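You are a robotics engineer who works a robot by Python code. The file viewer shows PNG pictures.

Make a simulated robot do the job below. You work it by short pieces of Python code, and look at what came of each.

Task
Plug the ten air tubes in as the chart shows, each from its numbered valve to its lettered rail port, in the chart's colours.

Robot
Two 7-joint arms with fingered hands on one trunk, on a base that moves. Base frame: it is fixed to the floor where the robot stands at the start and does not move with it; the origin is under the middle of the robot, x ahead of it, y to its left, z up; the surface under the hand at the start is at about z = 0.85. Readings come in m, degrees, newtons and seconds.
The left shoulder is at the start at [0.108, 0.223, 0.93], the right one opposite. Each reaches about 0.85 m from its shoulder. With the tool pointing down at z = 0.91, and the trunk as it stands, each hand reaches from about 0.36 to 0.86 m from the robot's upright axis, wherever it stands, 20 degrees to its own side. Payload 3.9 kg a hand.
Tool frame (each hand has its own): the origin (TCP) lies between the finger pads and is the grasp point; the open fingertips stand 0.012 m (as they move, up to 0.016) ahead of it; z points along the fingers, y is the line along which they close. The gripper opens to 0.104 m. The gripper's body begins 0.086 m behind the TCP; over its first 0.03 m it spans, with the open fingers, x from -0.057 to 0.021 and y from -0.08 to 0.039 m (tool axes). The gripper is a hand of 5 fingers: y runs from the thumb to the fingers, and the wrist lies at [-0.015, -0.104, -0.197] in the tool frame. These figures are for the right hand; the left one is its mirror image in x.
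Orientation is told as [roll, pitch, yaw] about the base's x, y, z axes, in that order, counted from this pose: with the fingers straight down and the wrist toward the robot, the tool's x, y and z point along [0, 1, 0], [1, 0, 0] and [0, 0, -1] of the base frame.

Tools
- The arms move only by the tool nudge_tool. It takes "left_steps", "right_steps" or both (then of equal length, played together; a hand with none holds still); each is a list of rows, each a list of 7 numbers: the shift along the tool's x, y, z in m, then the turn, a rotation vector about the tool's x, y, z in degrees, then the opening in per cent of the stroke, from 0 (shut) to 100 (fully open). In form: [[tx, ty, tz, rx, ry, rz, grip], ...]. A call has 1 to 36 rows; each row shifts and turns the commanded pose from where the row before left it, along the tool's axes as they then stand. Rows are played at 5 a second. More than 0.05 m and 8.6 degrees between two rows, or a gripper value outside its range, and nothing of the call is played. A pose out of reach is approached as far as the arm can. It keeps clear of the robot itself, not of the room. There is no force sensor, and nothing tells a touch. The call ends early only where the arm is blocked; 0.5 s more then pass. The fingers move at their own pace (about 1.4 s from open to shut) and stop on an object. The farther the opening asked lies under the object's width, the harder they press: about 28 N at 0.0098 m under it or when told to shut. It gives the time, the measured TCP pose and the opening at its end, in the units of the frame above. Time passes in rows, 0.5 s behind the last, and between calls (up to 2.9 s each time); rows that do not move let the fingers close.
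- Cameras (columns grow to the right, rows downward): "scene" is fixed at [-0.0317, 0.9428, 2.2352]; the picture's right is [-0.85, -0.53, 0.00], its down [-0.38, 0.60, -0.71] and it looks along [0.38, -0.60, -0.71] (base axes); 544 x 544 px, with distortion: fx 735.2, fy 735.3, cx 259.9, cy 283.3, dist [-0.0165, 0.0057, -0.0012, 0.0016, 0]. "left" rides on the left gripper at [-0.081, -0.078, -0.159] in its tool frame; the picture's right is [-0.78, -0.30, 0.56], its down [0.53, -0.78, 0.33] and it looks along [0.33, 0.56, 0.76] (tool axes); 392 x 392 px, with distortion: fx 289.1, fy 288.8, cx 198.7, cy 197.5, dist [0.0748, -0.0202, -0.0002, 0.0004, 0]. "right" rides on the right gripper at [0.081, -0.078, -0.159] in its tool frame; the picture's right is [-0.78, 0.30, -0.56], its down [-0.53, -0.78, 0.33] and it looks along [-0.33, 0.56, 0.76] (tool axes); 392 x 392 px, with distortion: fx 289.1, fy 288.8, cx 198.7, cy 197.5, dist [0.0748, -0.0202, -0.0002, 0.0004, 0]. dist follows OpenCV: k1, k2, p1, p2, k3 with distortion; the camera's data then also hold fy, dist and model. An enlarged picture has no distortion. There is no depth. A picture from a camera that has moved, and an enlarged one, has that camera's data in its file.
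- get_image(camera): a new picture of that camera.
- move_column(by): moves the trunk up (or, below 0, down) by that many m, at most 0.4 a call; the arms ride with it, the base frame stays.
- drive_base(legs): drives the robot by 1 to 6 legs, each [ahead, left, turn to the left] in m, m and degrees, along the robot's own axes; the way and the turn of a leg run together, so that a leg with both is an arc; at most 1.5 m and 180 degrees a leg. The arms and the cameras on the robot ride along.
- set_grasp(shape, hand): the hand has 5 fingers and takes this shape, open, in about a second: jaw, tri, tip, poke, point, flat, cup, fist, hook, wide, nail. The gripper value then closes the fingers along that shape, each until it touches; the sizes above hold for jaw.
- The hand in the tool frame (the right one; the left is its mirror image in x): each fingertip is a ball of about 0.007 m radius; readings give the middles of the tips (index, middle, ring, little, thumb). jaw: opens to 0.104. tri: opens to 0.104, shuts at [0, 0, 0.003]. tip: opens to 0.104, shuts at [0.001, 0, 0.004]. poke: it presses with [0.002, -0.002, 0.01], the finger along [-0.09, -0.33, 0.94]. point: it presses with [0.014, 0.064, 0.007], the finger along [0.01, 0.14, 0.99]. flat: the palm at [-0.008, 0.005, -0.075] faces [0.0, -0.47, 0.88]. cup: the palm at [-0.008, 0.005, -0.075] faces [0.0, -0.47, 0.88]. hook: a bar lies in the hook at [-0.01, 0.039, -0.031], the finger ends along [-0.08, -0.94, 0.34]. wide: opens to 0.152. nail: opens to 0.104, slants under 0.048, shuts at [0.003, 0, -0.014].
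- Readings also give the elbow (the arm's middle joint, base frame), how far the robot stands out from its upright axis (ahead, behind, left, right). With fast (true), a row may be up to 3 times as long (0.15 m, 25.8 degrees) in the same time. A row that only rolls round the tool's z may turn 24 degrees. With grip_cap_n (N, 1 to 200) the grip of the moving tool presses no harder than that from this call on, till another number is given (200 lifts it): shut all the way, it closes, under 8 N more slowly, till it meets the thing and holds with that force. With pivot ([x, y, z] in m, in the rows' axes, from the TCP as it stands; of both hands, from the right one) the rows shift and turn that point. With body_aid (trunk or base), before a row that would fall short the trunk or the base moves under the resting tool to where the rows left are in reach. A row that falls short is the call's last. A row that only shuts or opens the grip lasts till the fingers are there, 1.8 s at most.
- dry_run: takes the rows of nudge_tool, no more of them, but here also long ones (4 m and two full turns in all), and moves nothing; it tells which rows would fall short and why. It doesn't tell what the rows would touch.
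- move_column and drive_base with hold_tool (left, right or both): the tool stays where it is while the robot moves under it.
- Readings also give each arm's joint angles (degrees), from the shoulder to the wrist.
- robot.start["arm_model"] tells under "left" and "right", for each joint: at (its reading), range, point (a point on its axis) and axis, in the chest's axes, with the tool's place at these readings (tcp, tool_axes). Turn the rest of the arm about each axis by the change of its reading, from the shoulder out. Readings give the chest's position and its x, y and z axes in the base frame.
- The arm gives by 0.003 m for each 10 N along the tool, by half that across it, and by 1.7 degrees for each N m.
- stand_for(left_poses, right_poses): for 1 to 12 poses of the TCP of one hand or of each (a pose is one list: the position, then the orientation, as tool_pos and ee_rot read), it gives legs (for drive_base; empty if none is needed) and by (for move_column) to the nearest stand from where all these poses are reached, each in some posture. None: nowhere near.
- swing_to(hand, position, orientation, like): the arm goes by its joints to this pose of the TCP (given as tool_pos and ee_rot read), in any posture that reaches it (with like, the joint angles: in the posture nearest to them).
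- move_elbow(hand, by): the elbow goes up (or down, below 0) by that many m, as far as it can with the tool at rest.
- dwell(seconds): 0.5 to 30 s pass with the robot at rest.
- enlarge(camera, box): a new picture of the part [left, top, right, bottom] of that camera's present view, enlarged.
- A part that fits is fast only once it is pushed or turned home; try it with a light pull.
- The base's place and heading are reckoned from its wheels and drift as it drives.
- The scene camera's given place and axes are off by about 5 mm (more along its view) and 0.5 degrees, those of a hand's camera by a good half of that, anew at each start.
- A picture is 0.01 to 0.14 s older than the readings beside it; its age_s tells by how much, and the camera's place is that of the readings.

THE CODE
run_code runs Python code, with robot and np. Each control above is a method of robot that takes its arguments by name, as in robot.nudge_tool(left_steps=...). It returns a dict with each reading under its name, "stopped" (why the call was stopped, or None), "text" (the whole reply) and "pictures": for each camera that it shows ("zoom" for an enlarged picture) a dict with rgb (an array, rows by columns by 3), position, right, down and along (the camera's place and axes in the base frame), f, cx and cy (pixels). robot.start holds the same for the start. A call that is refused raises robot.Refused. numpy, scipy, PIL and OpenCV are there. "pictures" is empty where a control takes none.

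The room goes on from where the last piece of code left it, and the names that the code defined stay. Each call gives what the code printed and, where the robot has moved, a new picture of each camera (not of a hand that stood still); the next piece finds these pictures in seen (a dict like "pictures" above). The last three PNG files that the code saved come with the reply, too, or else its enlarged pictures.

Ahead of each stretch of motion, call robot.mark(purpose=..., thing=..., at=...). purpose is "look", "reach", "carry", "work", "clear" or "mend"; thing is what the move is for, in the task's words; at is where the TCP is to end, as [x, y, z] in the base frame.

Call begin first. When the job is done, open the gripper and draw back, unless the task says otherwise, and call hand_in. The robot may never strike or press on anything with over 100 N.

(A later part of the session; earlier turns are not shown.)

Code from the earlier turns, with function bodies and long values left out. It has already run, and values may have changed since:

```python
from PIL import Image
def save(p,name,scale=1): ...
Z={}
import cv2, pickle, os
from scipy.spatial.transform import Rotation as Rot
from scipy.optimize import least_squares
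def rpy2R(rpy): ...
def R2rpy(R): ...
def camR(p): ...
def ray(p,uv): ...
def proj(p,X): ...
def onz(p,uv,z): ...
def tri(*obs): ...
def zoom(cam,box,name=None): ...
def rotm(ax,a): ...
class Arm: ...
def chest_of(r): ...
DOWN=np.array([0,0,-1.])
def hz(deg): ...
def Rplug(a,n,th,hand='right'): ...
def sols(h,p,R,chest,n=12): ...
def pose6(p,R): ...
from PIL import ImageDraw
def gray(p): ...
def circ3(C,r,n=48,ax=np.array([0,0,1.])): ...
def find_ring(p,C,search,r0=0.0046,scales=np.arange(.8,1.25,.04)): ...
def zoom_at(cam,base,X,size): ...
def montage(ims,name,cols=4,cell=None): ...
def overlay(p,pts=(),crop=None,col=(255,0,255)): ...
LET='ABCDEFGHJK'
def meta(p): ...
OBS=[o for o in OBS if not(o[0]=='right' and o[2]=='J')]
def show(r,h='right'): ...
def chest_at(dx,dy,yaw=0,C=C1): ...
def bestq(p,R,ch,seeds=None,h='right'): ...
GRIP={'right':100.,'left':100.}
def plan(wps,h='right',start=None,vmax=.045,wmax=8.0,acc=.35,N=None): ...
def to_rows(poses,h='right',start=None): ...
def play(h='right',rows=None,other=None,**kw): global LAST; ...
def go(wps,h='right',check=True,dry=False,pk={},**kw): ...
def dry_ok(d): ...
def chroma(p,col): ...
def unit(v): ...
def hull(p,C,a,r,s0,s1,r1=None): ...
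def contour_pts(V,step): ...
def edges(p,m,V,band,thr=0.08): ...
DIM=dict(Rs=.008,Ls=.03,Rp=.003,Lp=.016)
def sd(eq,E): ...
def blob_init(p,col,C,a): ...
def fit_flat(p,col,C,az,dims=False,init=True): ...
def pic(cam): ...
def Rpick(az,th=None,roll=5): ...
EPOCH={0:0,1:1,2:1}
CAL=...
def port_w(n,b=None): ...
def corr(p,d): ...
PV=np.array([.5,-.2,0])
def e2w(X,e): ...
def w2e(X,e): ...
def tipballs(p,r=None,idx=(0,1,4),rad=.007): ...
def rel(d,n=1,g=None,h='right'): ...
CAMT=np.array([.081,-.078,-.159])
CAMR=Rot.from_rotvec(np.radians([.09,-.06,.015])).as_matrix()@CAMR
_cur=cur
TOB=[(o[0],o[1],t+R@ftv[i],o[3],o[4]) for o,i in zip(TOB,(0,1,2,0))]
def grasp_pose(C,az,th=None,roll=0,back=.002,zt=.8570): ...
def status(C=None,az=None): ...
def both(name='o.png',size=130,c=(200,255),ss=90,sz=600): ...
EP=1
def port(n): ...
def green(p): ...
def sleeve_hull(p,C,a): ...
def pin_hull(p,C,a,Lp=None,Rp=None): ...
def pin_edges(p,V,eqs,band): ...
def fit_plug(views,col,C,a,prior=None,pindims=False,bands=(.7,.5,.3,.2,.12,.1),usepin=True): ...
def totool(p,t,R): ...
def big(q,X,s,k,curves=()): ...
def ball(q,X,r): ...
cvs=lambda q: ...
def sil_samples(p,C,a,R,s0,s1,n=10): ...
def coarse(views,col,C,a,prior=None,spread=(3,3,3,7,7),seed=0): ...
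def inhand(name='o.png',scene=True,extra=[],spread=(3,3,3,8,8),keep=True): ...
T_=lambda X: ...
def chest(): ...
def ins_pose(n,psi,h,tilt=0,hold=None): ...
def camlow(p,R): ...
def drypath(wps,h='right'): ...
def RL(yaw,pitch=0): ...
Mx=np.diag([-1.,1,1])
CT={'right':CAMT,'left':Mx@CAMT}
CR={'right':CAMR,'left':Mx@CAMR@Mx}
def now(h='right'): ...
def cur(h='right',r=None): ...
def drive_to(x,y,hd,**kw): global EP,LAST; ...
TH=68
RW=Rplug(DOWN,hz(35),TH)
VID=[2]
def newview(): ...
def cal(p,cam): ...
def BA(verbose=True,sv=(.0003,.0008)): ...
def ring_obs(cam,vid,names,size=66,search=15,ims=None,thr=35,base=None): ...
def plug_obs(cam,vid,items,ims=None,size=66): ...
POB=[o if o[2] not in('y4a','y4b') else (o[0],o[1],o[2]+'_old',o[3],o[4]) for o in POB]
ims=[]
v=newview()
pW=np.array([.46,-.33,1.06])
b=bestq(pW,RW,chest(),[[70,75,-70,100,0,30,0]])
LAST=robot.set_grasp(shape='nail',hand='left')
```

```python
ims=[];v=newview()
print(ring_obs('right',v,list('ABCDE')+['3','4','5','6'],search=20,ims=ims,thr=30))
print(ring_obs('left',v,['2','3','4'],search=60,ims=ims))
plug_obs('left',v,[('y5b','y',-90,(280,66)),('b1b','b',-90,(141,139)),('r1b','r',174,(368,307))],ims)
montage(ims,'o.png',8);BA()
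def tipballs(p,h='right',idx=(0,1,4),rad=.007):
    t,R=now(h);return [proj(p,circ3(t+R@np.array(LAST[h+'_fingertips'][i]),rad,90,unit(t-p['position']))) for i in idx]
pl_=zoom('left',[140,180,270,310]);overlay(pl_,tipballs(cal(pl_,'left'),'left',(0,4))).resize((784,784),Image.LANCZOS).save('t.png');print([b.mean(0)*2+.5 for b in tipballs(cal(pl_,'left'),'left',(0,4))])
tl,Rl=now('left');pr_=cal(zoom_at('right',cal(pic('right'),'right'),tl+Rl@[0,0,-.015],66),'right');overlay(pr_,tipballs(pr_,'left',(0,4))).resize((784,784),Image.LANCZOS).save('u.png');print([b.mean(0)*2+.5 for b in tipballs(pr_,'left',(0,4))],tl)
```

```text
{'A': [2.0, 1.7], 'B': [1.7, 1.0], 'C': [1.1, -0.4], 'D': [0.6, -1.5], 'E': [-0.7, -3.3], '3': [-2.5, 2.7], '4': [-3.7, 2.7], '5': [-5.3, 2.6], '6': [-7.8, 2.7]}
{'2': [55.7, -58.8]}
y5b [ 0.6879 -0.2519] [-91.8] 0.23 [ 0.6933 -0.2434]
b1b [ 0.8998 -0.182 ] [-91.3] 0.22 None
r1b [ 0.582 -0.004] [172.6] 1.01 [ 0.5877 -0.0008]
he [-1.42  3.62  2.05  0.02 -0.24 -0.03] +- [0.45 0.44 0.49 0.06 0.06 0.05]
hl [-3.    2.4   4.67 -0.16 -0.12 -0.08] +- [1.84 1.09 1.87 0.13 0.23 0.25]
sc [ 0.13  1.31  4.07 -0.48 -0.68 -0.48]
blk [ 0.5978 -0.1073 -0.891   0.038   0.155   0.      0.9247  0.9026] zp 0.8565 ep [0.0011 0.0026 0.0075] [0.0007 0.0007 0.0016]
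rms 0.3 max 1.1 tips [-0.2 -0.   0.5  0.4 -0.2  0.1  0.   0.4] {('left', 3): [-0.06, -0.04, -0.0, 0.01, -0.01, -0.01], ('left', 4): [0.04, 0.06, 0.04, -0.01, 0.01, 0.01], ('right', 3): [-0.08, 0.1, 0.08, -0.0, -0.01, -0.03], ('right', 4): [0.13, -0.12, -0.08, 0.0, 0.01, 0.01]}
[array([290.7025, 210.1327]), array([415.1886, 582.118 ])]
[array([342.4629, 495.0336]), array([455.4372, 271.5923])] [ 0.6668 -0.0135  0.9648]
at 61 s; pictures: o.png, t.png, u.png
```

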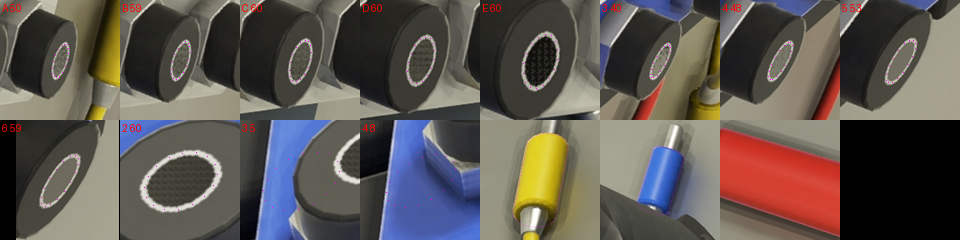

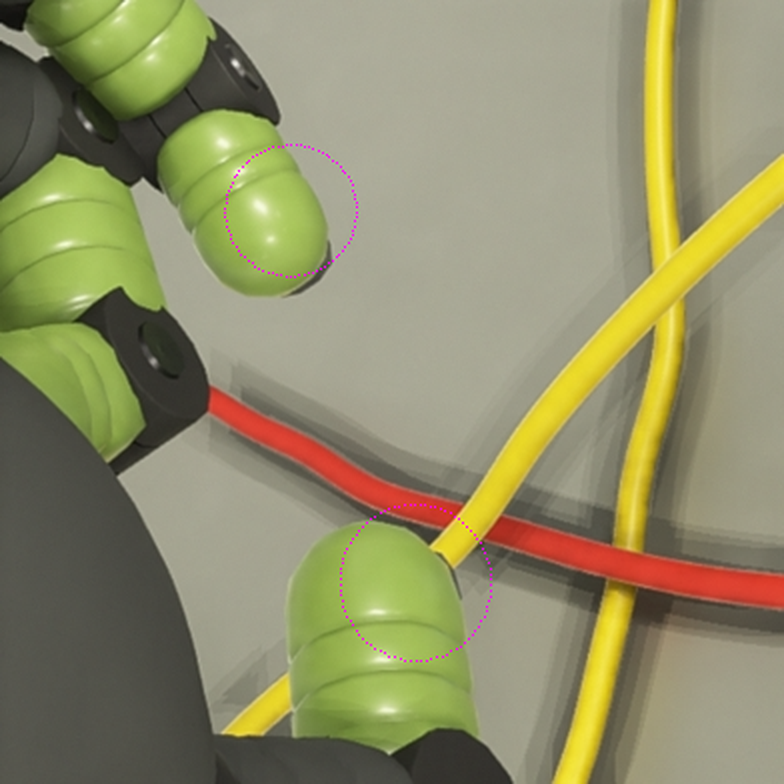

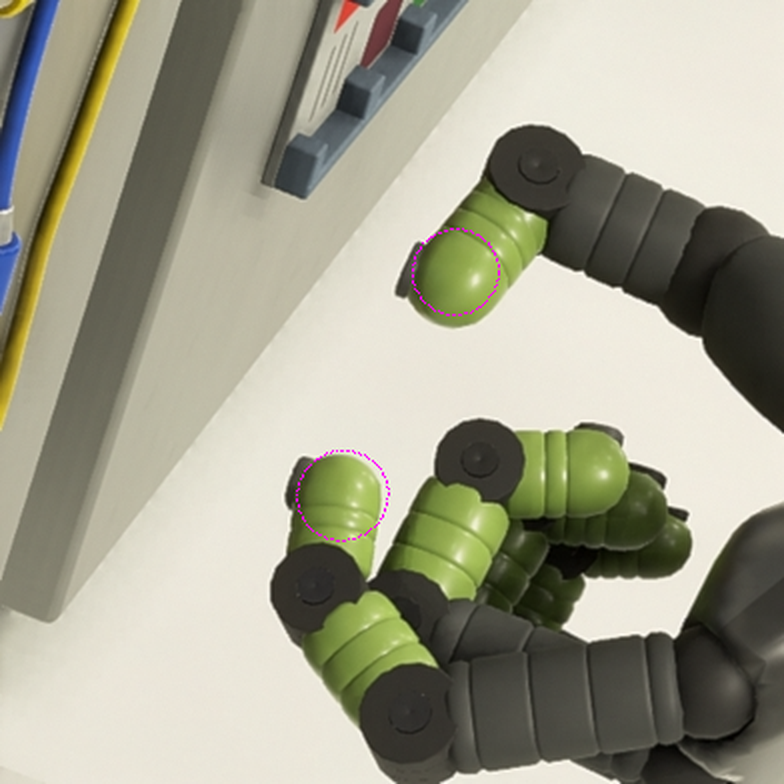

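```python
ftl=np.array(LAST['left_fingertips'])
TOB+=[('left',v,tl+Rl@ftl[0],meta(pl_),(np.array([264,232])-.5)/2),('left',v,tl+Rl@ftl[4],meta(pl_),(np.array([376,606])-.5)/2)]
BA();print(ring_obs('left',v,['3','4','1'],search=25));BA(False)
from skimage.morphology import skeletonize
```

```text
he [-1.25  3.49  2.03  0.01 -0.26 -0.02] +- [0.44 0.44 0.49 0.06 0.06 0.05]
hl [ 0.51  1.1   7.88 -0.09 -0.35 -0.19] +- [0.87 0.65 1.05 0.13 0.21 0.18]
sc [-0.12  1.02  4.5  -0.49 -0.67 -0.48]
blk [ 0.5977 -0.1072 -0.8983  0.038   0.155   0.      0.9248  0.9028] zp 0.8567 ep [0.0014 0.0029 0.0075] [0.0006 0.0007 0.0016]
rms 0.32 max 1.1 tips [-0.3  0.1  0.4  0.5 -0.2  0.2  0.1  0.5 -0.2 -0.9  1.   0.3] {('left', 3): [-0.02, -0.04, -0.02, 0.01, -0.0, -0.0], ('left', 4): [-0.08, 0.13, 0.08, -0.02, -0.01, 0.0], ('right', 3): [-0.05, 0.11, 0.08, 0.0, -0.01, -0.03], ('right', 4): [0.18, -0.18, -0.15, 0.01, 0.01, 0.01]}
{'3': [0.6, -1.3], '1': [2.3, -2.7]}
Traceback (most recent call last):
  File "code50", line 5, in <module>
    from skimage.morphology import skeletonize
ModuleNotFoundError: No module named 'skimage'
at 61 s; pictures: 326_zoom.png, 327_zoom.png
```

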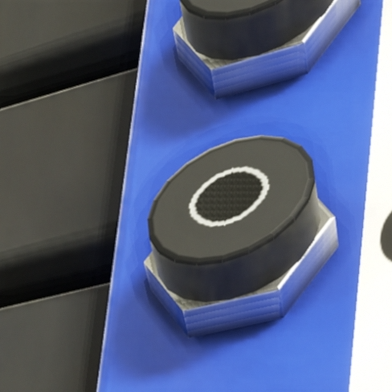

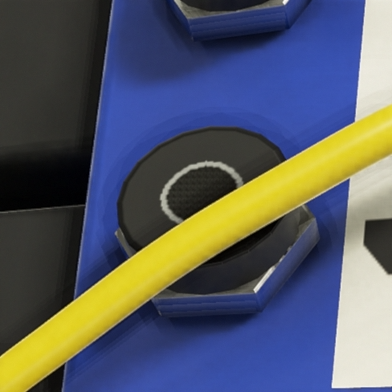

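```python
X=np.array([.69,-.03,.885]);pa=cal(zoom_at('right',cal(pic('right'),'right'),X,90),'right');pb=cal(zoom_at('left',cal(pic('left'),'left'),X,190),'left')
montage([overlay(pa),overlay(pb)],'o.png',2,784)
```

```text
at 61 s; pictures: o.png
```

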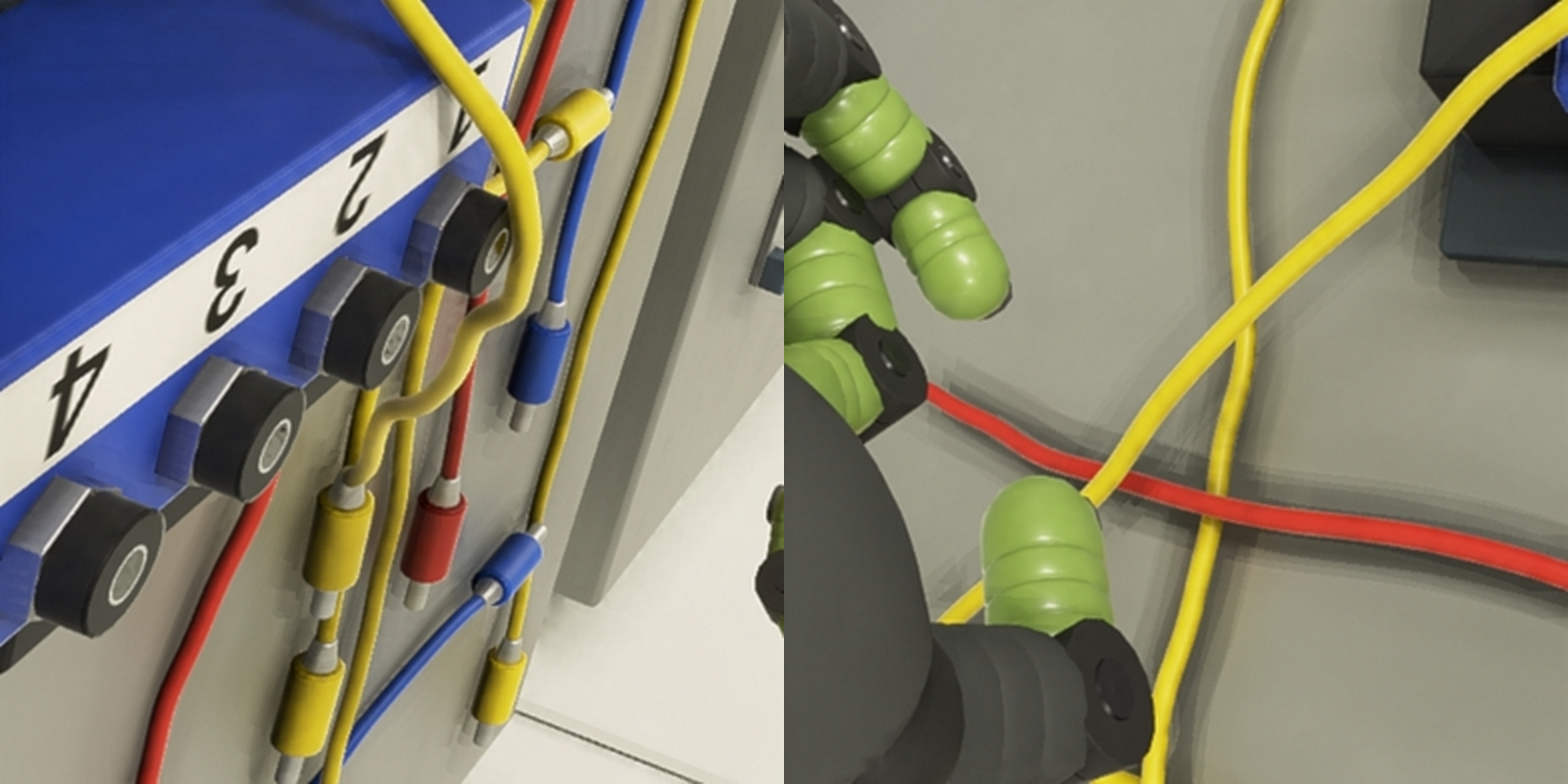

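```python
def tri_curve(pa,ca,pb,cb):
    cb=np.array(cb,float);s=np.linspace(0,len(cb)-1,300);D=np.c_[np.interp(s,range(len(cb)),cb[:,0]),np.interp(s,range(len(cb)),cb[:,1])];out=[]
    for uv in ca:
        r=[tri((pa,uv),(pb,d)) for d in D];o,dd=ray(pa,uv);e=[np.linalg.norm(np.cross(X-o,dd)) for X,_ in r];i=int(np.argmin(e));out.append(r[i][0]);print(r[i][0],round(e[i]*1e3,2))
    return np.array(out)
Lc=[((u-784)/2,v/2) for u,v in[(1500,62),(1440,135),(1380,200),(1300,262),(1245,310),(1160,402),(1110,475),(960,605)]]
Rc=[(u/2,v/2) for u,v in[(490,120),(525,200),(525,280),(505,312),(475,322),(462,365),(435,402),(390,412),(372,450),(352,478)]]
Y4=tri_curve(pb,Lc,pa,Rc);print(np.linalg.norm(np.diff(Y4,axis=0),axis=1))
C,w,e,ne,ct=fit_flat(cal(corr(Z['fc'],np.zeros(6)),'scene') if 0 else Z['fc'],'y',onz(Z['fc'],(185,292),.857),0);print(C,w,onz(Z['fc'],(230,307),.857))
```

```text
[ 0.6189 -0.0883  0.9233] 0.02
[ 0.629  -0.0768  0.9191] 0.04
[ 0.6413 -0.0672  0.9109] 0.01
[ 0.6567 -0.0556  0.9072] 0.03
[ 0.6687 -0.0462  0.903 ] 0.03
[ 0.6886 -0.0269  0.8949] 0.01
[ 0.702  -0.0108  0.8872] 0.0
[0.752  0.0257 0.8641] 0.01
[0.0159 0.0176 0.0197 0.0157 0.0289 0.0224 0.066 ]
[0.7859 0.0458 0.857 ] [5.8923] [0.7658 0.0423 0.857 ]
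at 61 s; pictures: none, as the robot has not moved
```

```python
NC=np.array([-.0025,-.0006,-.0148])
def RLd(d):
    x=unit(d);z=unit(DOWN-x*(DOWN@x));return np.array([x,np.cross(z,x),z]).T
Rg=RLd(hz(45)*np.cos(np.radians(17))+DOWN*np.sin(np.radians(17)));G=np.array([.685,-.0305,.8965]);pg=G-Rg@(NC+[0,0,.003])
go([(pg-Rg[:,2]*.03,Rg,20,.5),(pg,Rg,20,.25)],'left');t,R=now('left');print('tube in tool',R.T@(G-t),LAST['left_fingertips'])
def lview(name='o.png'):
    t,R=now('left');a=zoom('left',[140,190,250,300]);b=zoom_at('right',cal(pic('right'),'right'),t,66);montage([a['rgb'],b['rgb']],name,2,600)
lview('a.png')
```

```text
t 63.8 stop None | [0.6839, -0.0289, 0.886] [-16.8, -0.1, -45.4] open 0.0201 q [72.9, 52.8, -89.8, 82.1, 99.9, -37.3, -2.5] elb [0.4507, 0.2992, 1.1544] chest [0.0755, -0.0737, 1.2199]
tube in tool [-0.0023  0.0014 -0.0112] [[-0.0028, 0.0183, -0.0129], [0.0095, -0.0041, -0.048], [0.0244, -0.0073, -0.0551], [0.0357, -0.0086, -0.0616], [-0.0025, -0.0175, -0.0146]]
at 64 s; pictures: scene, left, a.png
```

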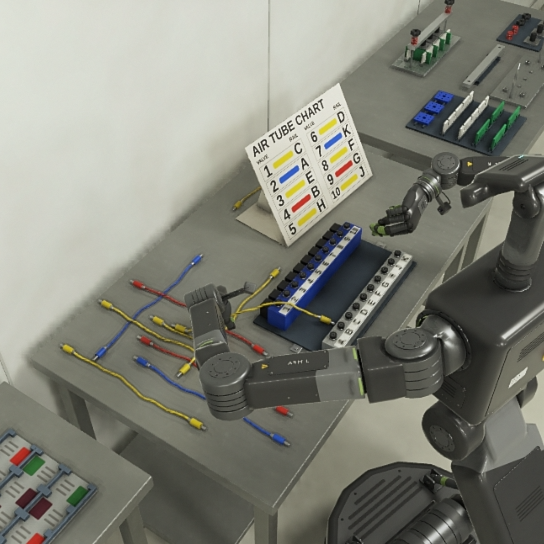

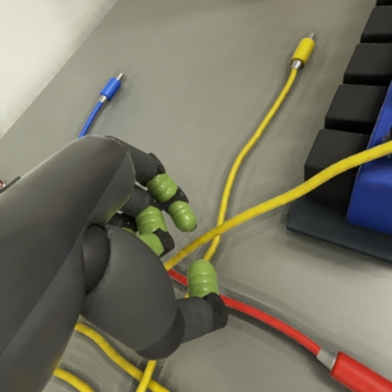

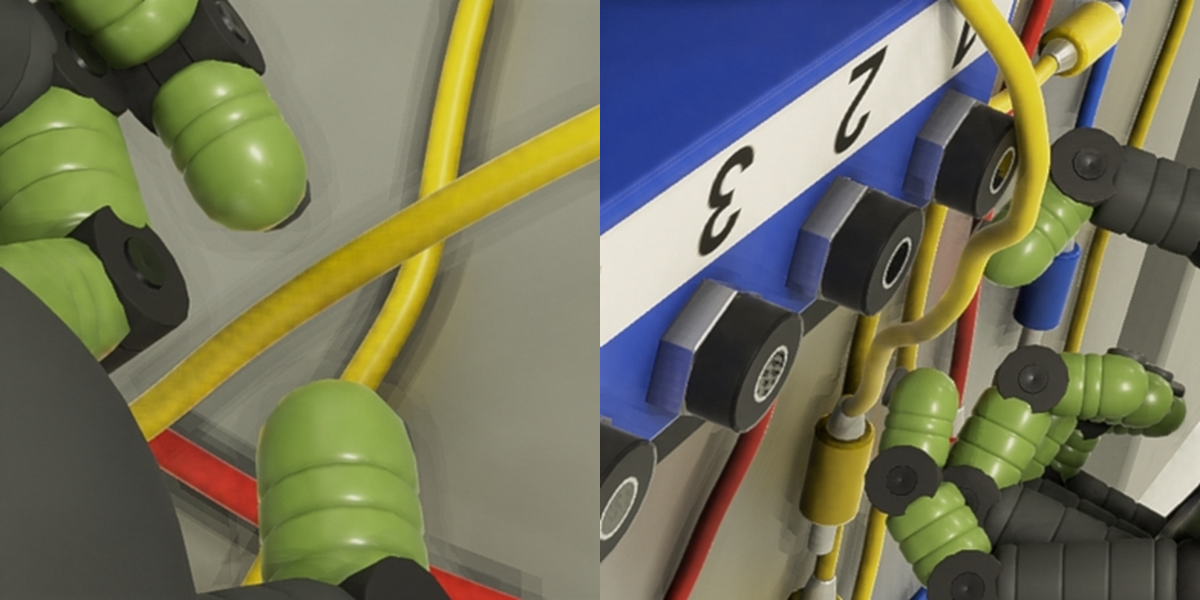

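```python
play('left',rel([0,0,0],1,0,'left'),grip_cap_n=8);print(LAST['left_fingertips']);lview('a.png')
play('left',rel([0,0,.04],5,0,'left'));print(LAST['left_fingertips']);lview('b.png')
```

```text
t 65.3 stop None | [0.684, -0.0289, 0.886] [-16.8, -0.1, -45.4] open 0.0002 q [72.9, 52.8, -89.8, 82.1, 100.0, -37.4, -2.6] elb [0.4507, 0.2992, 1.1544] chest [0.0755, -0.0738, 1.2199]
[[-0.0038, 0.0043, -0.0127], [0.0095, -0.0041, -0.048], [0.0258, -0.0069, -0.0557], [0.0357, -0.0083, -0.0619], [-0.0022, -0.0095, -0.0139]]
t 67.9 stop None | [0.6852, -0.0285, 0.9242] [-16.8, 0.0, -45.3] open 0.0002 q [76.4, 54.4, -88.3, 84.9, 99.2, -41.6, 0.5] elb [0.4507, 0.308, 1.1705] chest [0.0754, -0.0737, 1.2199]
[[-0.0047, 0.0042, -0.0134], [0.0091, -0.0017, -0.0591], [0.0247, -0.004, -0.0646], [0.0371, -0.0056, -0.0704], [-0.0022, -0.0099, -0.0139]]
at 68 s; pictures: scene, left, a.png, b.png
```

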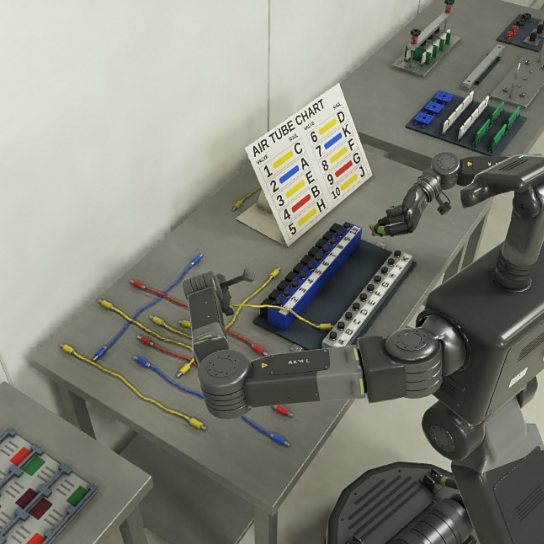

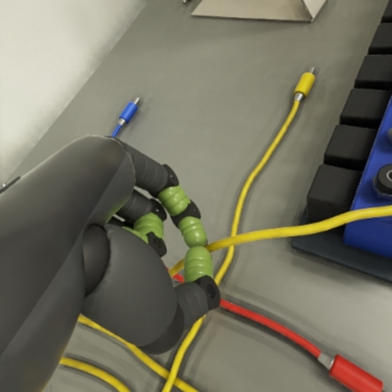

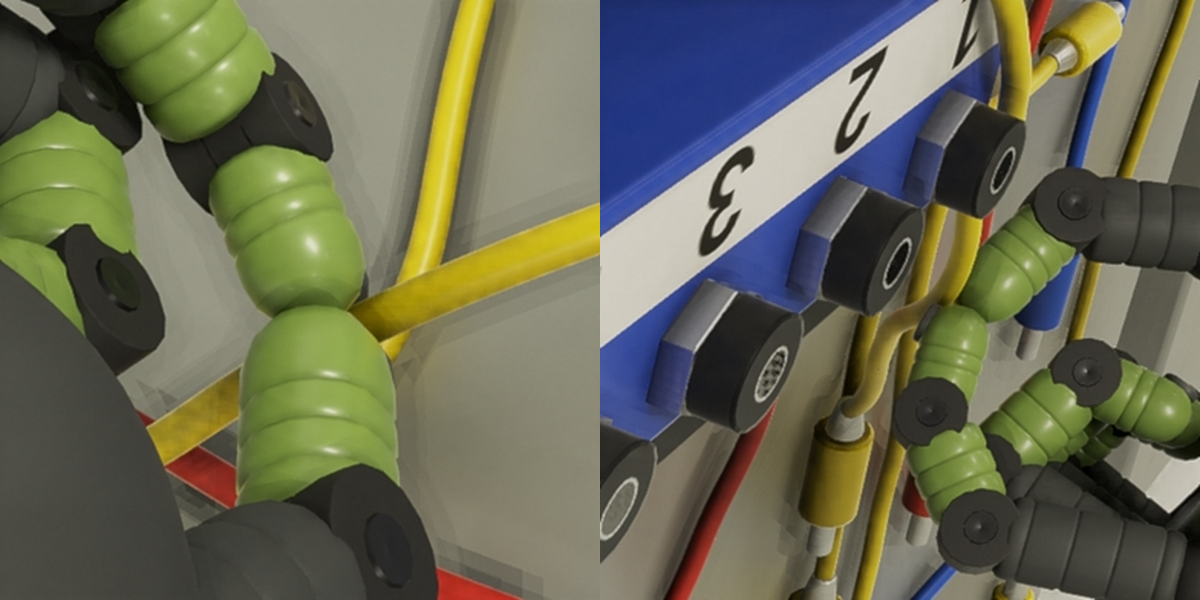

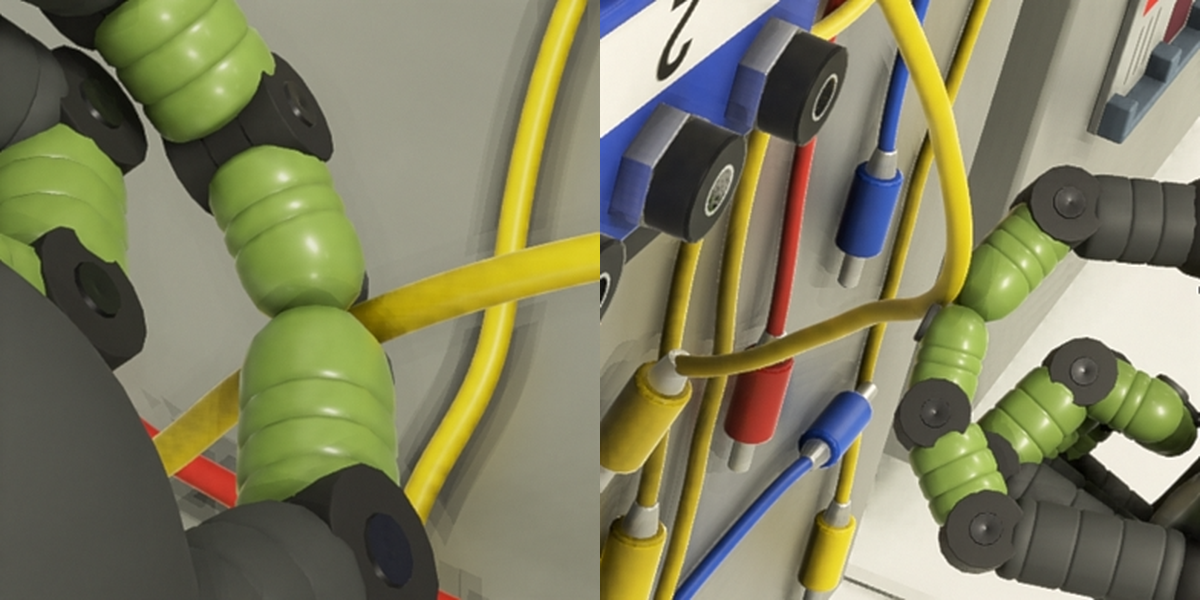

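```python
robot.mark(purpose='carry',thing='yellow air tube for valve 1',at=[0.58,-0.08,1.25])
t,R=now('left');Rl=RL(-50,10)
go([(t+[-.03,-.02,.11],R,0),((.59,-.075,1.24),Rl,0)],'left',pk=dict(vmax=.022));print(LAST['left_fingertips']);lview('a.png');save(zoom('scene',[190,160,370,340]),'b.png',2)
```

```text
t 72.3 stop None | [0.5884, -0.0736, 1.2403] [-0.2, -10.1, -50.1] open 0.0002 q [114.1, 55.0, -80.9, 110.2, 91.8, -68.9, 28.6] elb [0.4394, 0.312, 1.3] chest [0.0755, -0.0748, 1.2175]
[[-0.0047, 0.0042, -0.0134], [0.0091, -0.0017, -0.0591], [0.0247, -0.004, -0.0646], [0.0371, -0.0056, -0.0704], [-0.0022, -0.0099, -0.0139]]
at 75 s; pictures: scene, left, a.png, b.png
```

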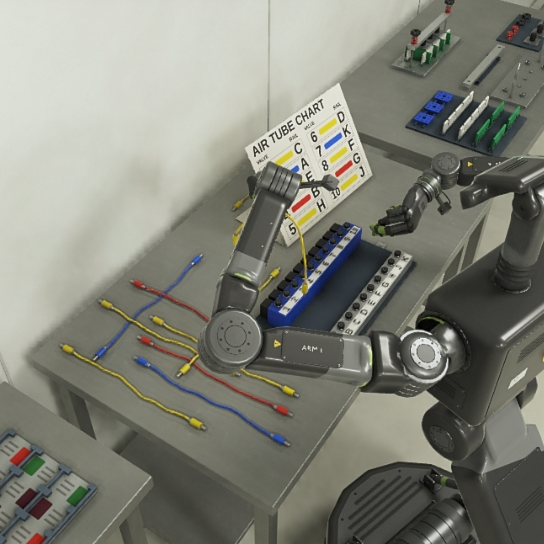

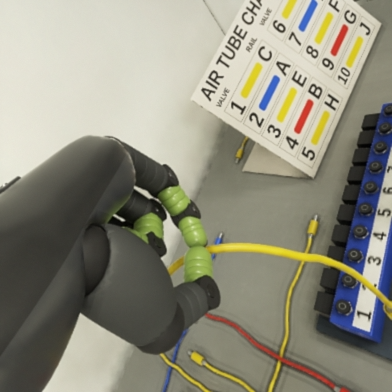

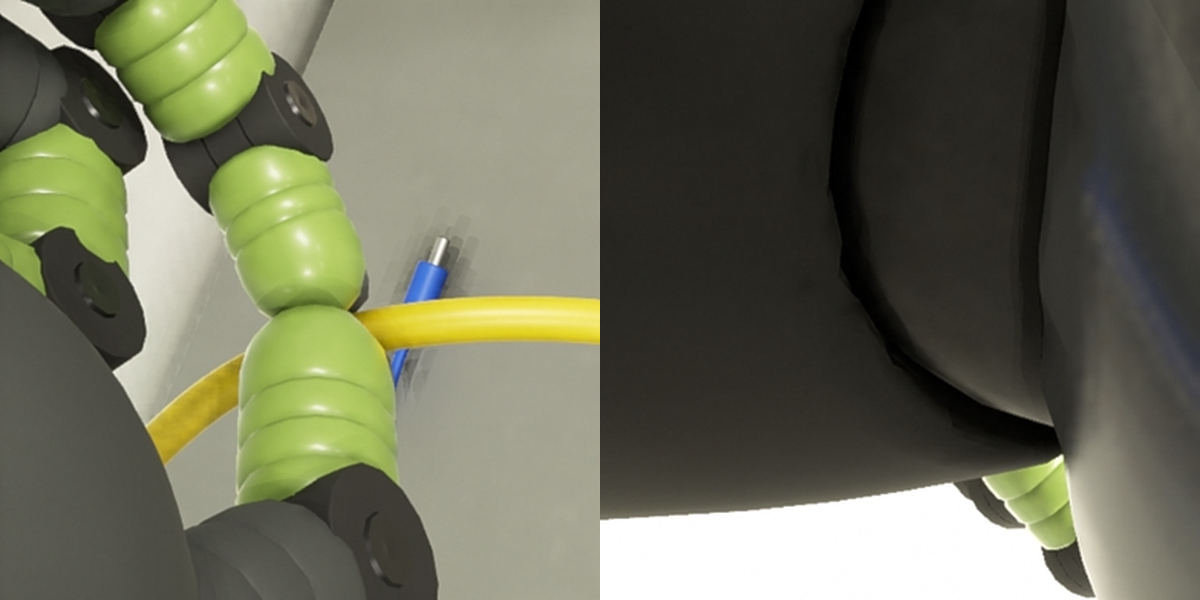

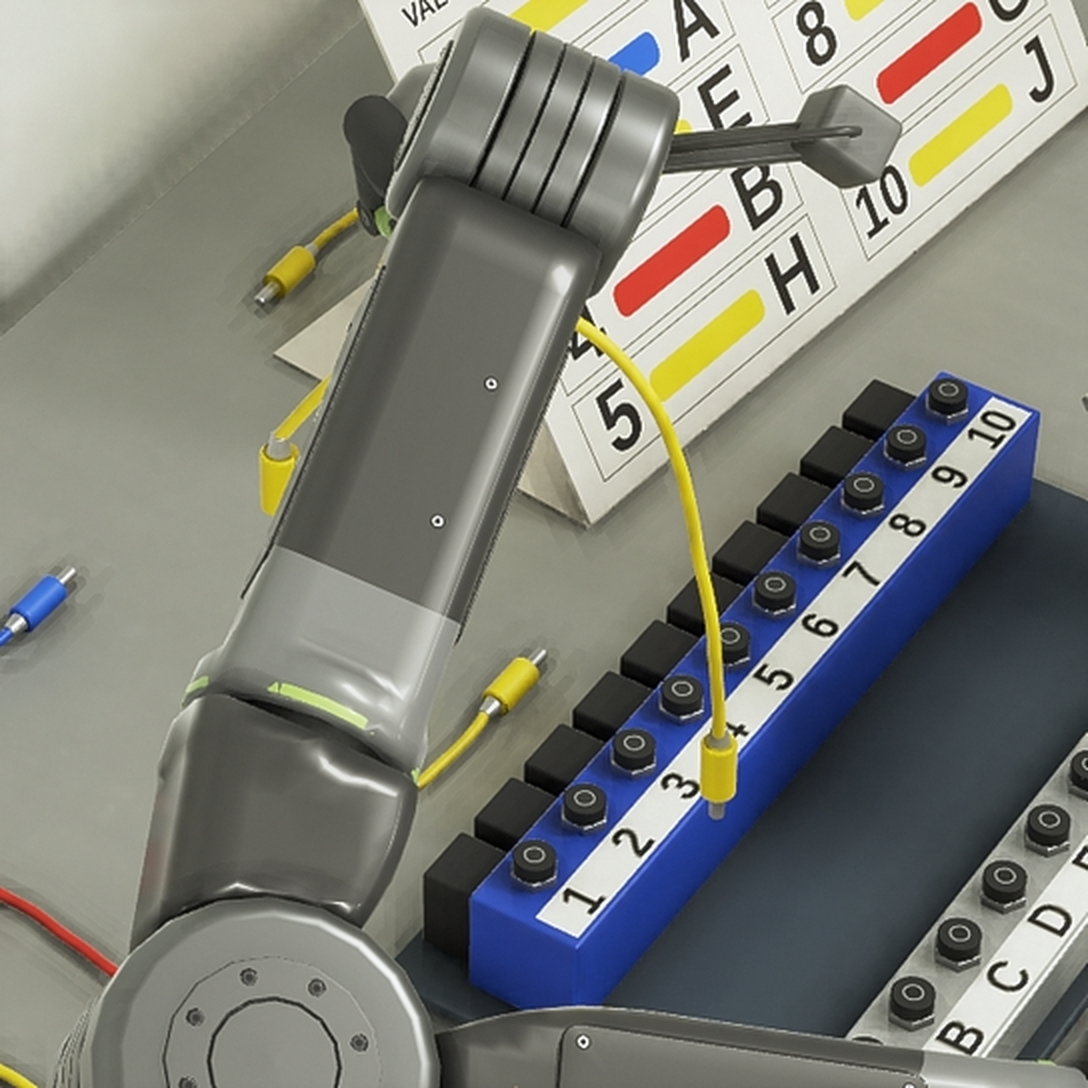

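```python
pR=cal(pic('right'),'right');pS=cal(pic('scene'),'scene')
uvS=np.array([190+718/1088*180,160+768/1088*180]);print(uvS)
o,d=ray(pS,uvS);pts=np.array([o+d*(z-o[2])/d[2] for z in np.arange(.95,1.12,.005)])
overlay(pR,[proj(pR,pts)]).resize((784,784),Image.LANCZOS).save('a.png');print(pts[::6])
```

```text
[308.7868 287.0588]
[[ 0.5474 -0.171   0.95  ]
 [ 0.5341 -0.145   0.98  ]
 [ 0.5207 -0.1189  1.01  ]
 [ 0.5073 -0.0929  1.04  ]
 [ 0.494  -0.0668  1.07  ]
 [ 0.4806 -0.0408  1.1   ]]
at 79 s; pictures: a.png
```

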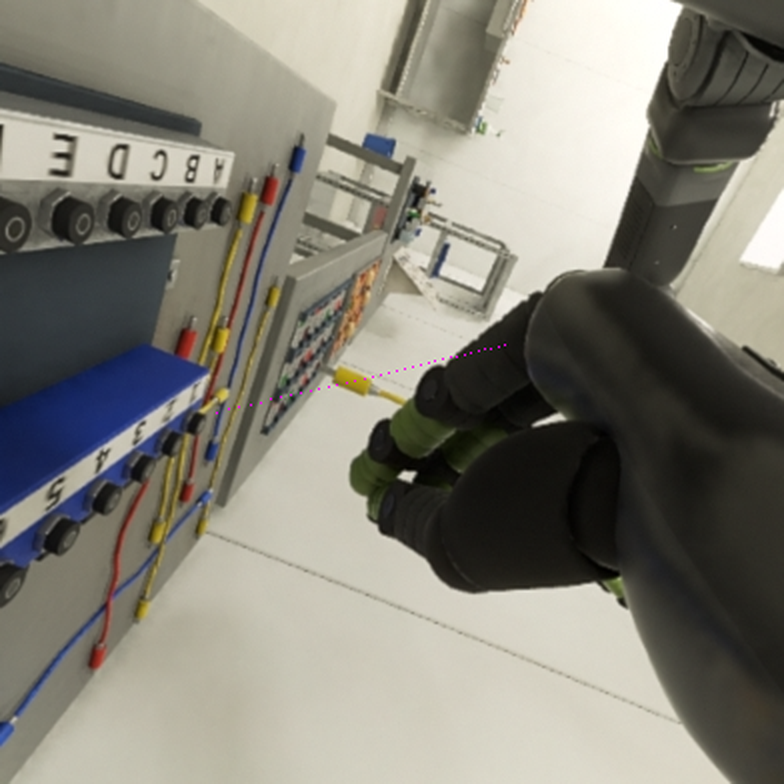

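```python
A0,e=tri((pS,uvS),(pR,(351/2,380/2)));print(A0,e)
def blob_px(p,col,C):
    m=chroma(p,col);c=proj(p,C);rp=DIM['Rs']*p['f']/((C-p['position'])@p['along']);k=int(rp*1.2)|1
    b=cv2.morphologyEx(((m>.13)&~green(p)).astype(np.uint8),cv2.MORPH_OPEN,cv2.getStructuringElement(cv2.MORPH_ELLIPSE,(k,k)))
    n,lab,st,cen=cv2.connectedComponentsWithStats(b)
    if n<2:return None
    return cen[1+np.linalg.norm(cen[1:]-c,axis=1).argmin()]
bR,bS=pR,pS
for k in range(6):
    a=cal(zoom_at('right',bR,A0,66),'right');b=cal(zoom_at('scene',bS,A0,90),'scene');X,e=tri((a,blob_px(a,'y',A0)),(b,blob_px(b,'y',A0)));print(X,e,a['age_s'])
c,ax,inf=fit_plug([a,b],'y',X,DOWN);print(c,ax,inf['med']);montage(inf['ims'],'o.png')
```

```text
[ 0.5172 -0.1121  1.0179] [0.0, 0.0]
[ 0.5217 -0.1085  1.0171] [0.0013, 0.0013] 0.051
[ 0.5217 -0.1085  1.017 ] [0.0013, 0.0013] 0.051
[ 0.5217 -0.1085  1.0171] [0.0013, 0.0013] 0.051
[ 0.5217 -0.1085  1.017 ] [0.0013, 0.0013] 0.051
[ 0.5217 -0.1085  1.0171] [0.0013, 0.0013] 0.051
[ 0.5217 -0.1085  1.017 ] [0.0013, 0.0013] 0.051
[ 0.5221 -0.1111  1.018 ] [-0.0122  0.0075 -0.9999] 0.98
at 81 s; pictures: o.png
```

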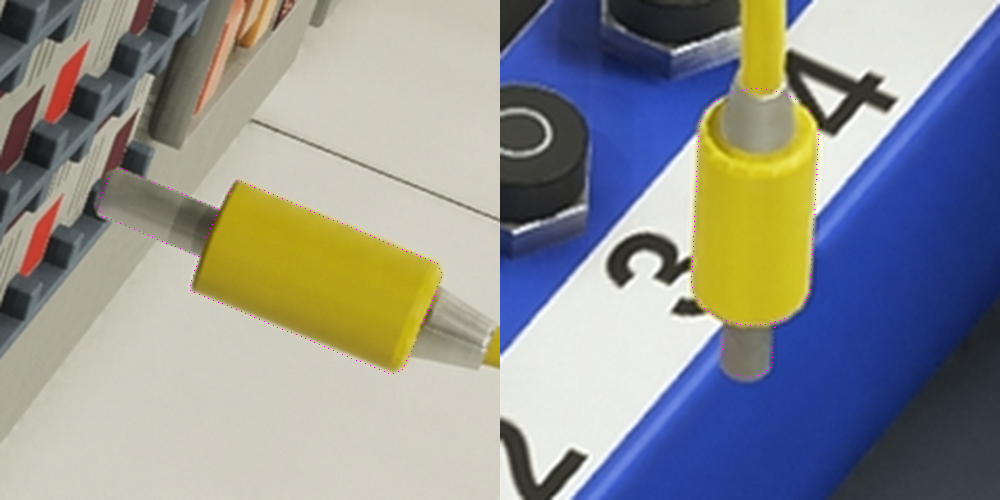

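```python
def find_hang(col,X,cams=('right','scene'),name='o.png',a0=DOWN):
    X=np.array(X,float);B={k:cal(pic(k),k) for k in cams}
    for it in range(2):
        V=[cal(zoom_at(k,B[k],X,90 if k=='scene' else int(np.clip(290*.075/np.linalg.norm(X-B[k]['position']),66,150))),k) for k in cams];px=[blob_px(p,col,X) for p in V]
        if it==0 and all(q is not None for q in px):X,e=tri(*zip(V,px))
    c,ax=coarse(V,col,X,a0,None,(3,3,3,6,6));c,ax,inf=fit_plug(V,col,c,ax,bands=(.25,.15,.12,.1));print('plug',c,ax,inf['n'],inf['med']);montage(inf['ims'],name);return c,ax
GC=np.array([.0008,-.0005,.0037])
def air_pose(C,psi,a=DOWN):
    n=unit(hz(psi)-a*(a@hz(psi)));R=Rplug(a,n,TH);return C-R@GC,R
A,ax=find_hang('y',[.522,-.11,1.018])
pg,Rg=air_pose(A,38);robot.mark(purpose='reach',thing='plug of the yellow air tube for valve 1',at=[float(v) for v in pg])
go([(pg-.06*hz(38),Rg,36,.7),(pg,Rg,36,.35)]);print(LAST['right_fingertips'])
```

```text
plug [ 0.5218 -0.1108  1.018 ] [-0.0038 -0.0101 -0.9999] [(136, 61), (114, 28)] 0.94
t 84.0 stop None | [0.5183, -0.1108, 1.0212] [-67.8, -0.1, 127.9] open 0.0367 q [78.3, 33.5, -93.9, 106.2, -41.3, 22.9, 37.3] elb [0.2571, -0.5398, 1.1538] chest [0.0758, -0.072, 1.217]
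[[0.0085, 0.0256, 0.0037], [-0.0087, 0.0261, 0.0039], [-0.025, -0.0068, -0.0545], [-0.0365, -0.0088, -0.0623], [0.0001, -0.0268, 0.0028]]
at 84 s; pictures: scene, right, o.png
```

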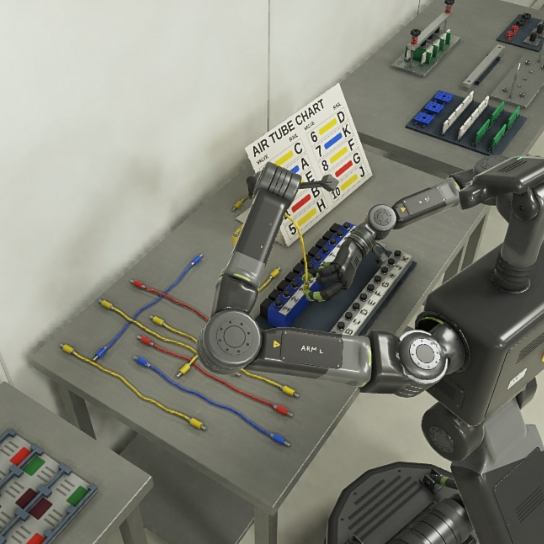

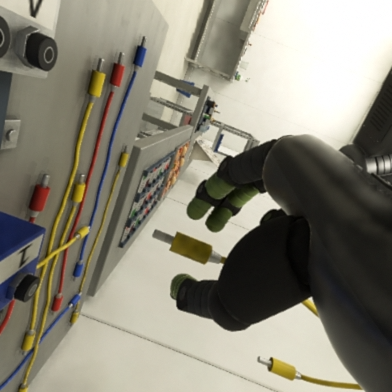

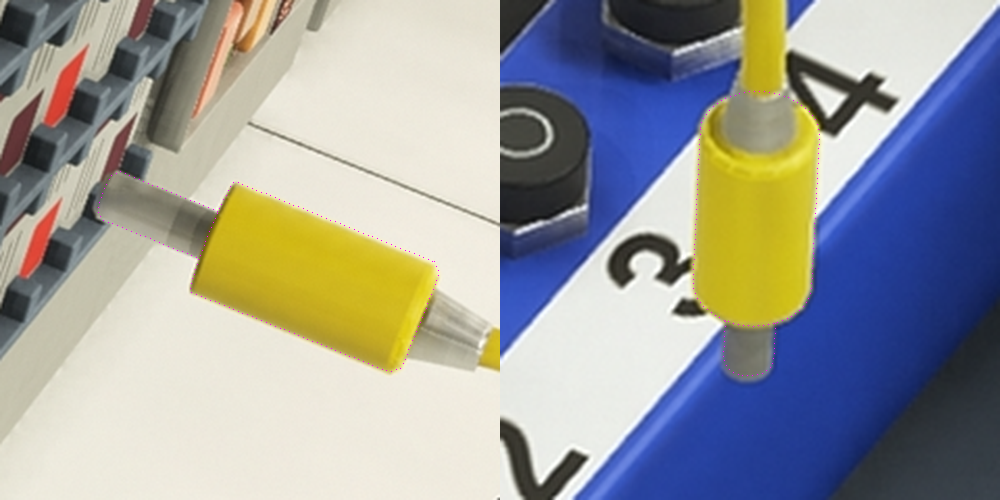

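```python
A,ax=find_hang('y',A);t,R=now();print('in tool',(R.T@(A-t)*1e3).round(1),R.T@ax)
p=cal(zoom('right',[132,195,242,305]),'right');c,a_,inf=fit_plug([p],'y',A,ax,bands=(.2,.12,.1));print('hand only',(R.T@(c-t)*1e3).round(1),R.T@a_,inf['med'])
ps=cal(zoom_at('scene',pS,t,90),'scene');im,_=big(ps,t,110,4,tipballs(ps));montage([im,overlay(p,tipballs(p)).resize((880,880))],'a.png')
```

```text
plug [ 0.5225 -0.1084  1.018 ] [-0.0066 -0.0093 -0.9999] [(135, 68), (76, 15)] 1.37
in tool [ 2.3 -0.5  5.4] [ 0.9298 -0.0033  0.3679]
hand only [-0.2  1.6 10.1] [ 0.9529 -0.0265  0.302 ] 0.35
at 84 s; pictures: o.png, a.png
```

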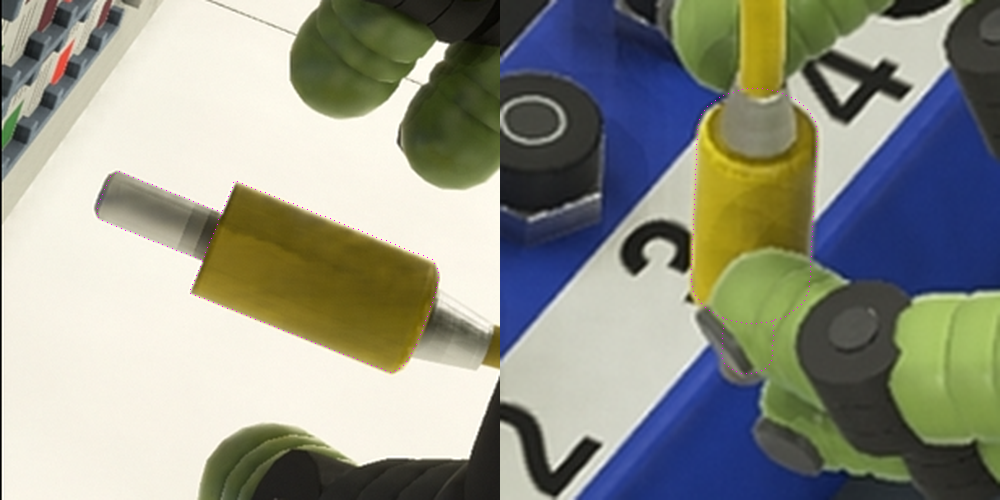

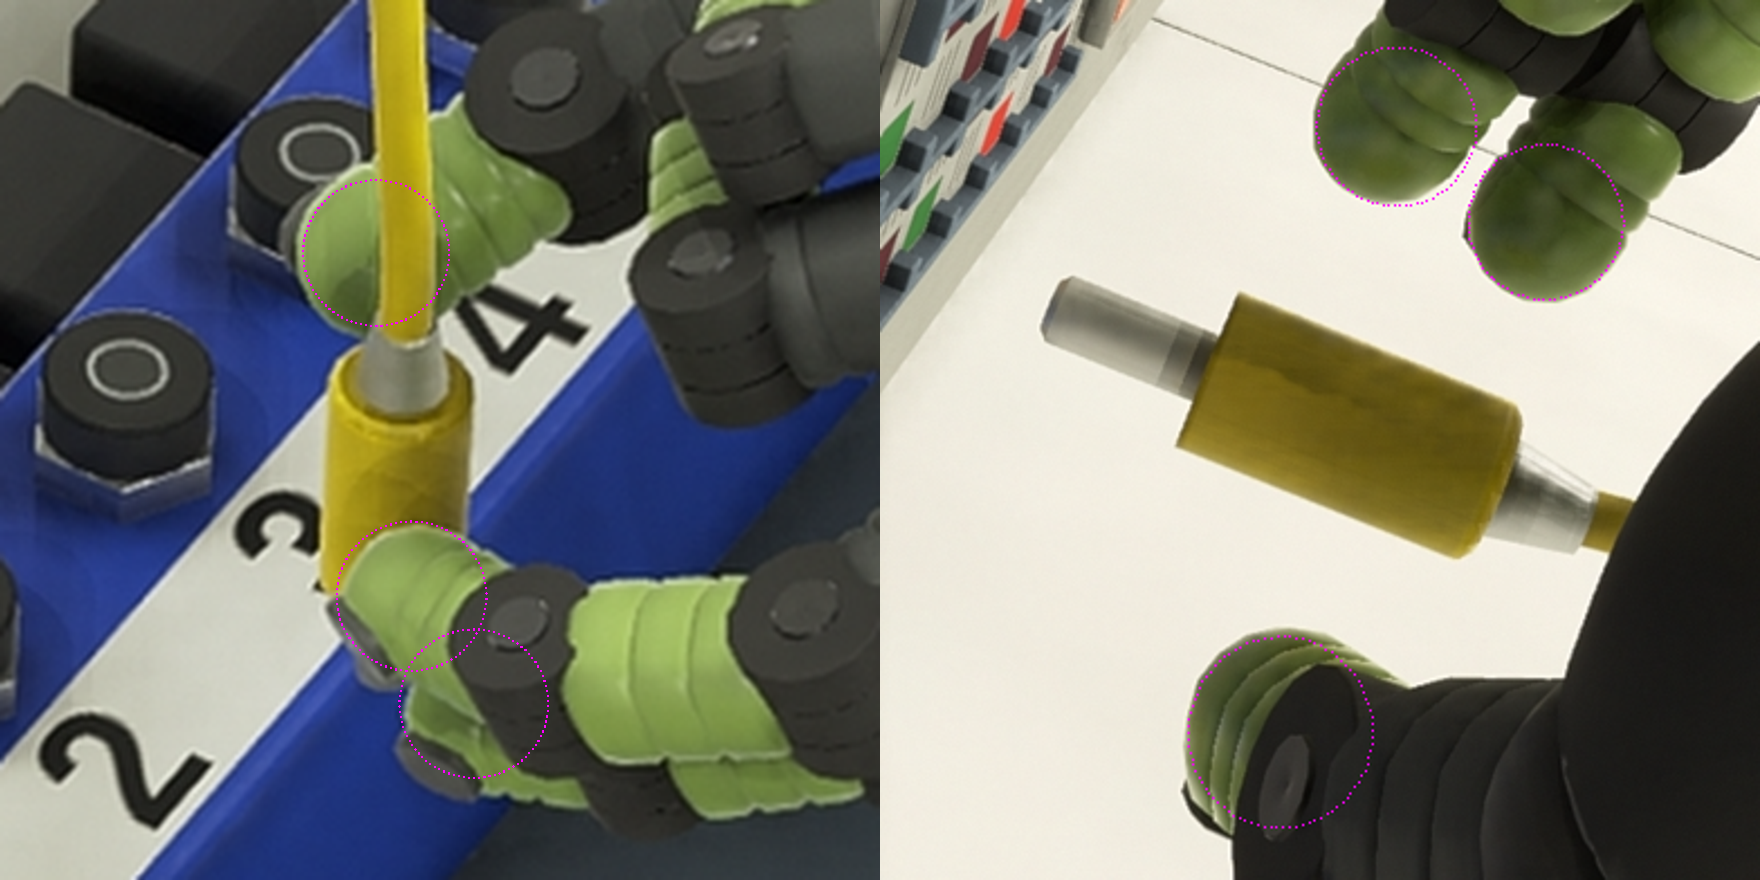

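```python
Z['hang']=(p,A,ax)
GC=np.array([.0005,-.0008,.0035]);d=A-(t+R@GC);print(d)
play('right',rel(d,2,24)+rel([0,0,0],1,0),grip_cap_n=20)
HOLD=dict(c=GC.copy(),a=unit([.93,0,.37]),col='y');c,ax=inhand()
```

```text
[ 0.0007  0.0009 -0.0023]
t 86.1 stop None | [0.5191, -0.1109, 1.0193] [-67.8, -0.1, 127.9] open 0.0069 q [77.9, 33.4, -93.8, 106.0, -41.3, 23.0, 37.0] elb [0.2583, -0.5395, 1.1506] chest [0.0758, -0.072, 1.217]
in hand c [-0.9 -1.   6.6] a [ 0.9519 -0.1854  0.244 ] theta 75.6 tips [[8.0, 6.4, 4.4], [-9.0, 9.6, 4.0], [0.4, -11.7, 2.7]] [(35, 38), (18, 16)] 2.01
at 88 s; pictures: scene, right, o.png
```

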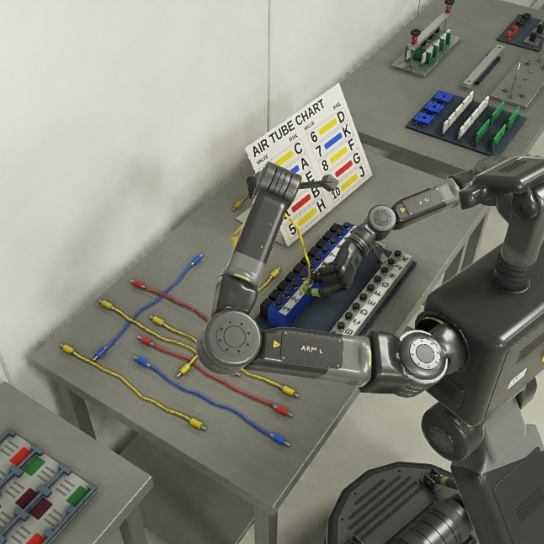

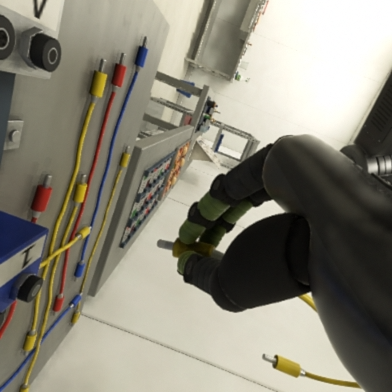

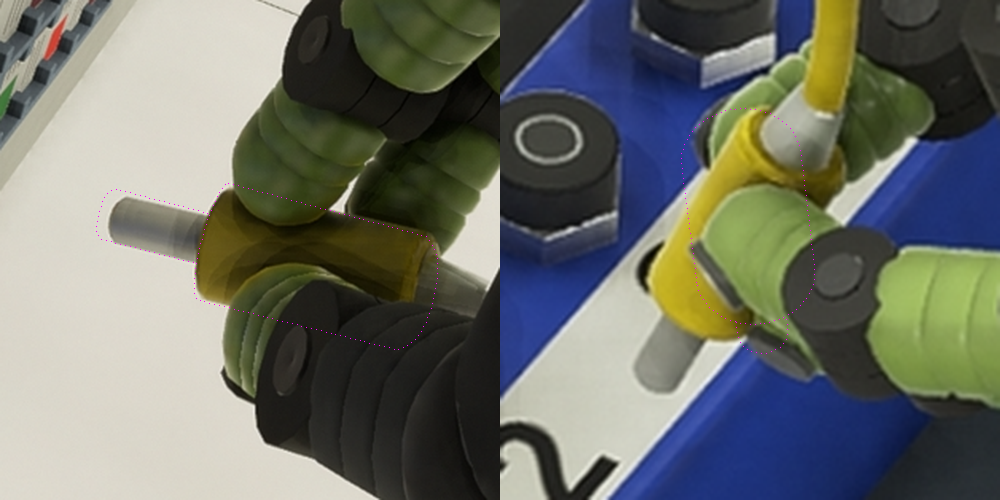

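```python
DIM.update(Rs=.00675,Ls=.0255,Lp=.0130,Rp=.0029)
def inhand(name='o.png',cams=('scene',),extra=[],spread=(3,3,3,8,8),keep=True,a0=None):
    t,R=now();ft=np.array(LAST['right_fingertips']);ym=(ft[0,1]+ft[1,1])/4+ft[4,1]/2+.001
    c0=HOLD['c'].copy();C=t+R@c0;a=R@(HOLD['a'] if a0 is None else unit(a0));views=[cal(zoom('right',[132,195,242,305]),'right')]
    for k in cams:views.append(cal(zoom_at(k,cal(pic(k),k),C,90 if k=='scene' else 66),k))
    pri=lambda c,a:np.array([((R.T@(c-t))[1]-ym)/.002,(R.T@a)[1]/.3])
    c,ax=coarse(views,HOLD['col'],C,a,pri,spread);c,ax,inf=fit_plug(views,HOLD['col'],c,ax,prior=pri,bands=(.2,.15,.12,.1))
    ct,at=R.T@(c-t),R.T@ax;print('in hand c',(ct*1e3).round(1),'a',at,'theta',round(np.degrees(np.arctan2(at[0],at[2])),1),'tips',(ft[[0,1,4]]*1e3).round(1).tolist(),inf['n'],inf['med'])
    if keep:HOLD.update(c=ct,a=at)
    montage(inf['ims']+extra,name,3);return c,ax
HOLD['c']=np.array([0,0,.006]);c,ax=inhand(a0=[.72,-.15,.68],spread=(4,4,4,15,15))
```

```text
in hand c [-1.8  1.   6.8] a [ 0.7035 -0.0337  0.7099] theta 44.7 tips [[8.0, 6.4, 4.4], [-9.0, 9.6, 4.0], [0.4, -11.7, 2.7]] [(32, 55), (59, 22)] 0.8
at 93 s; pictures: o.png
```

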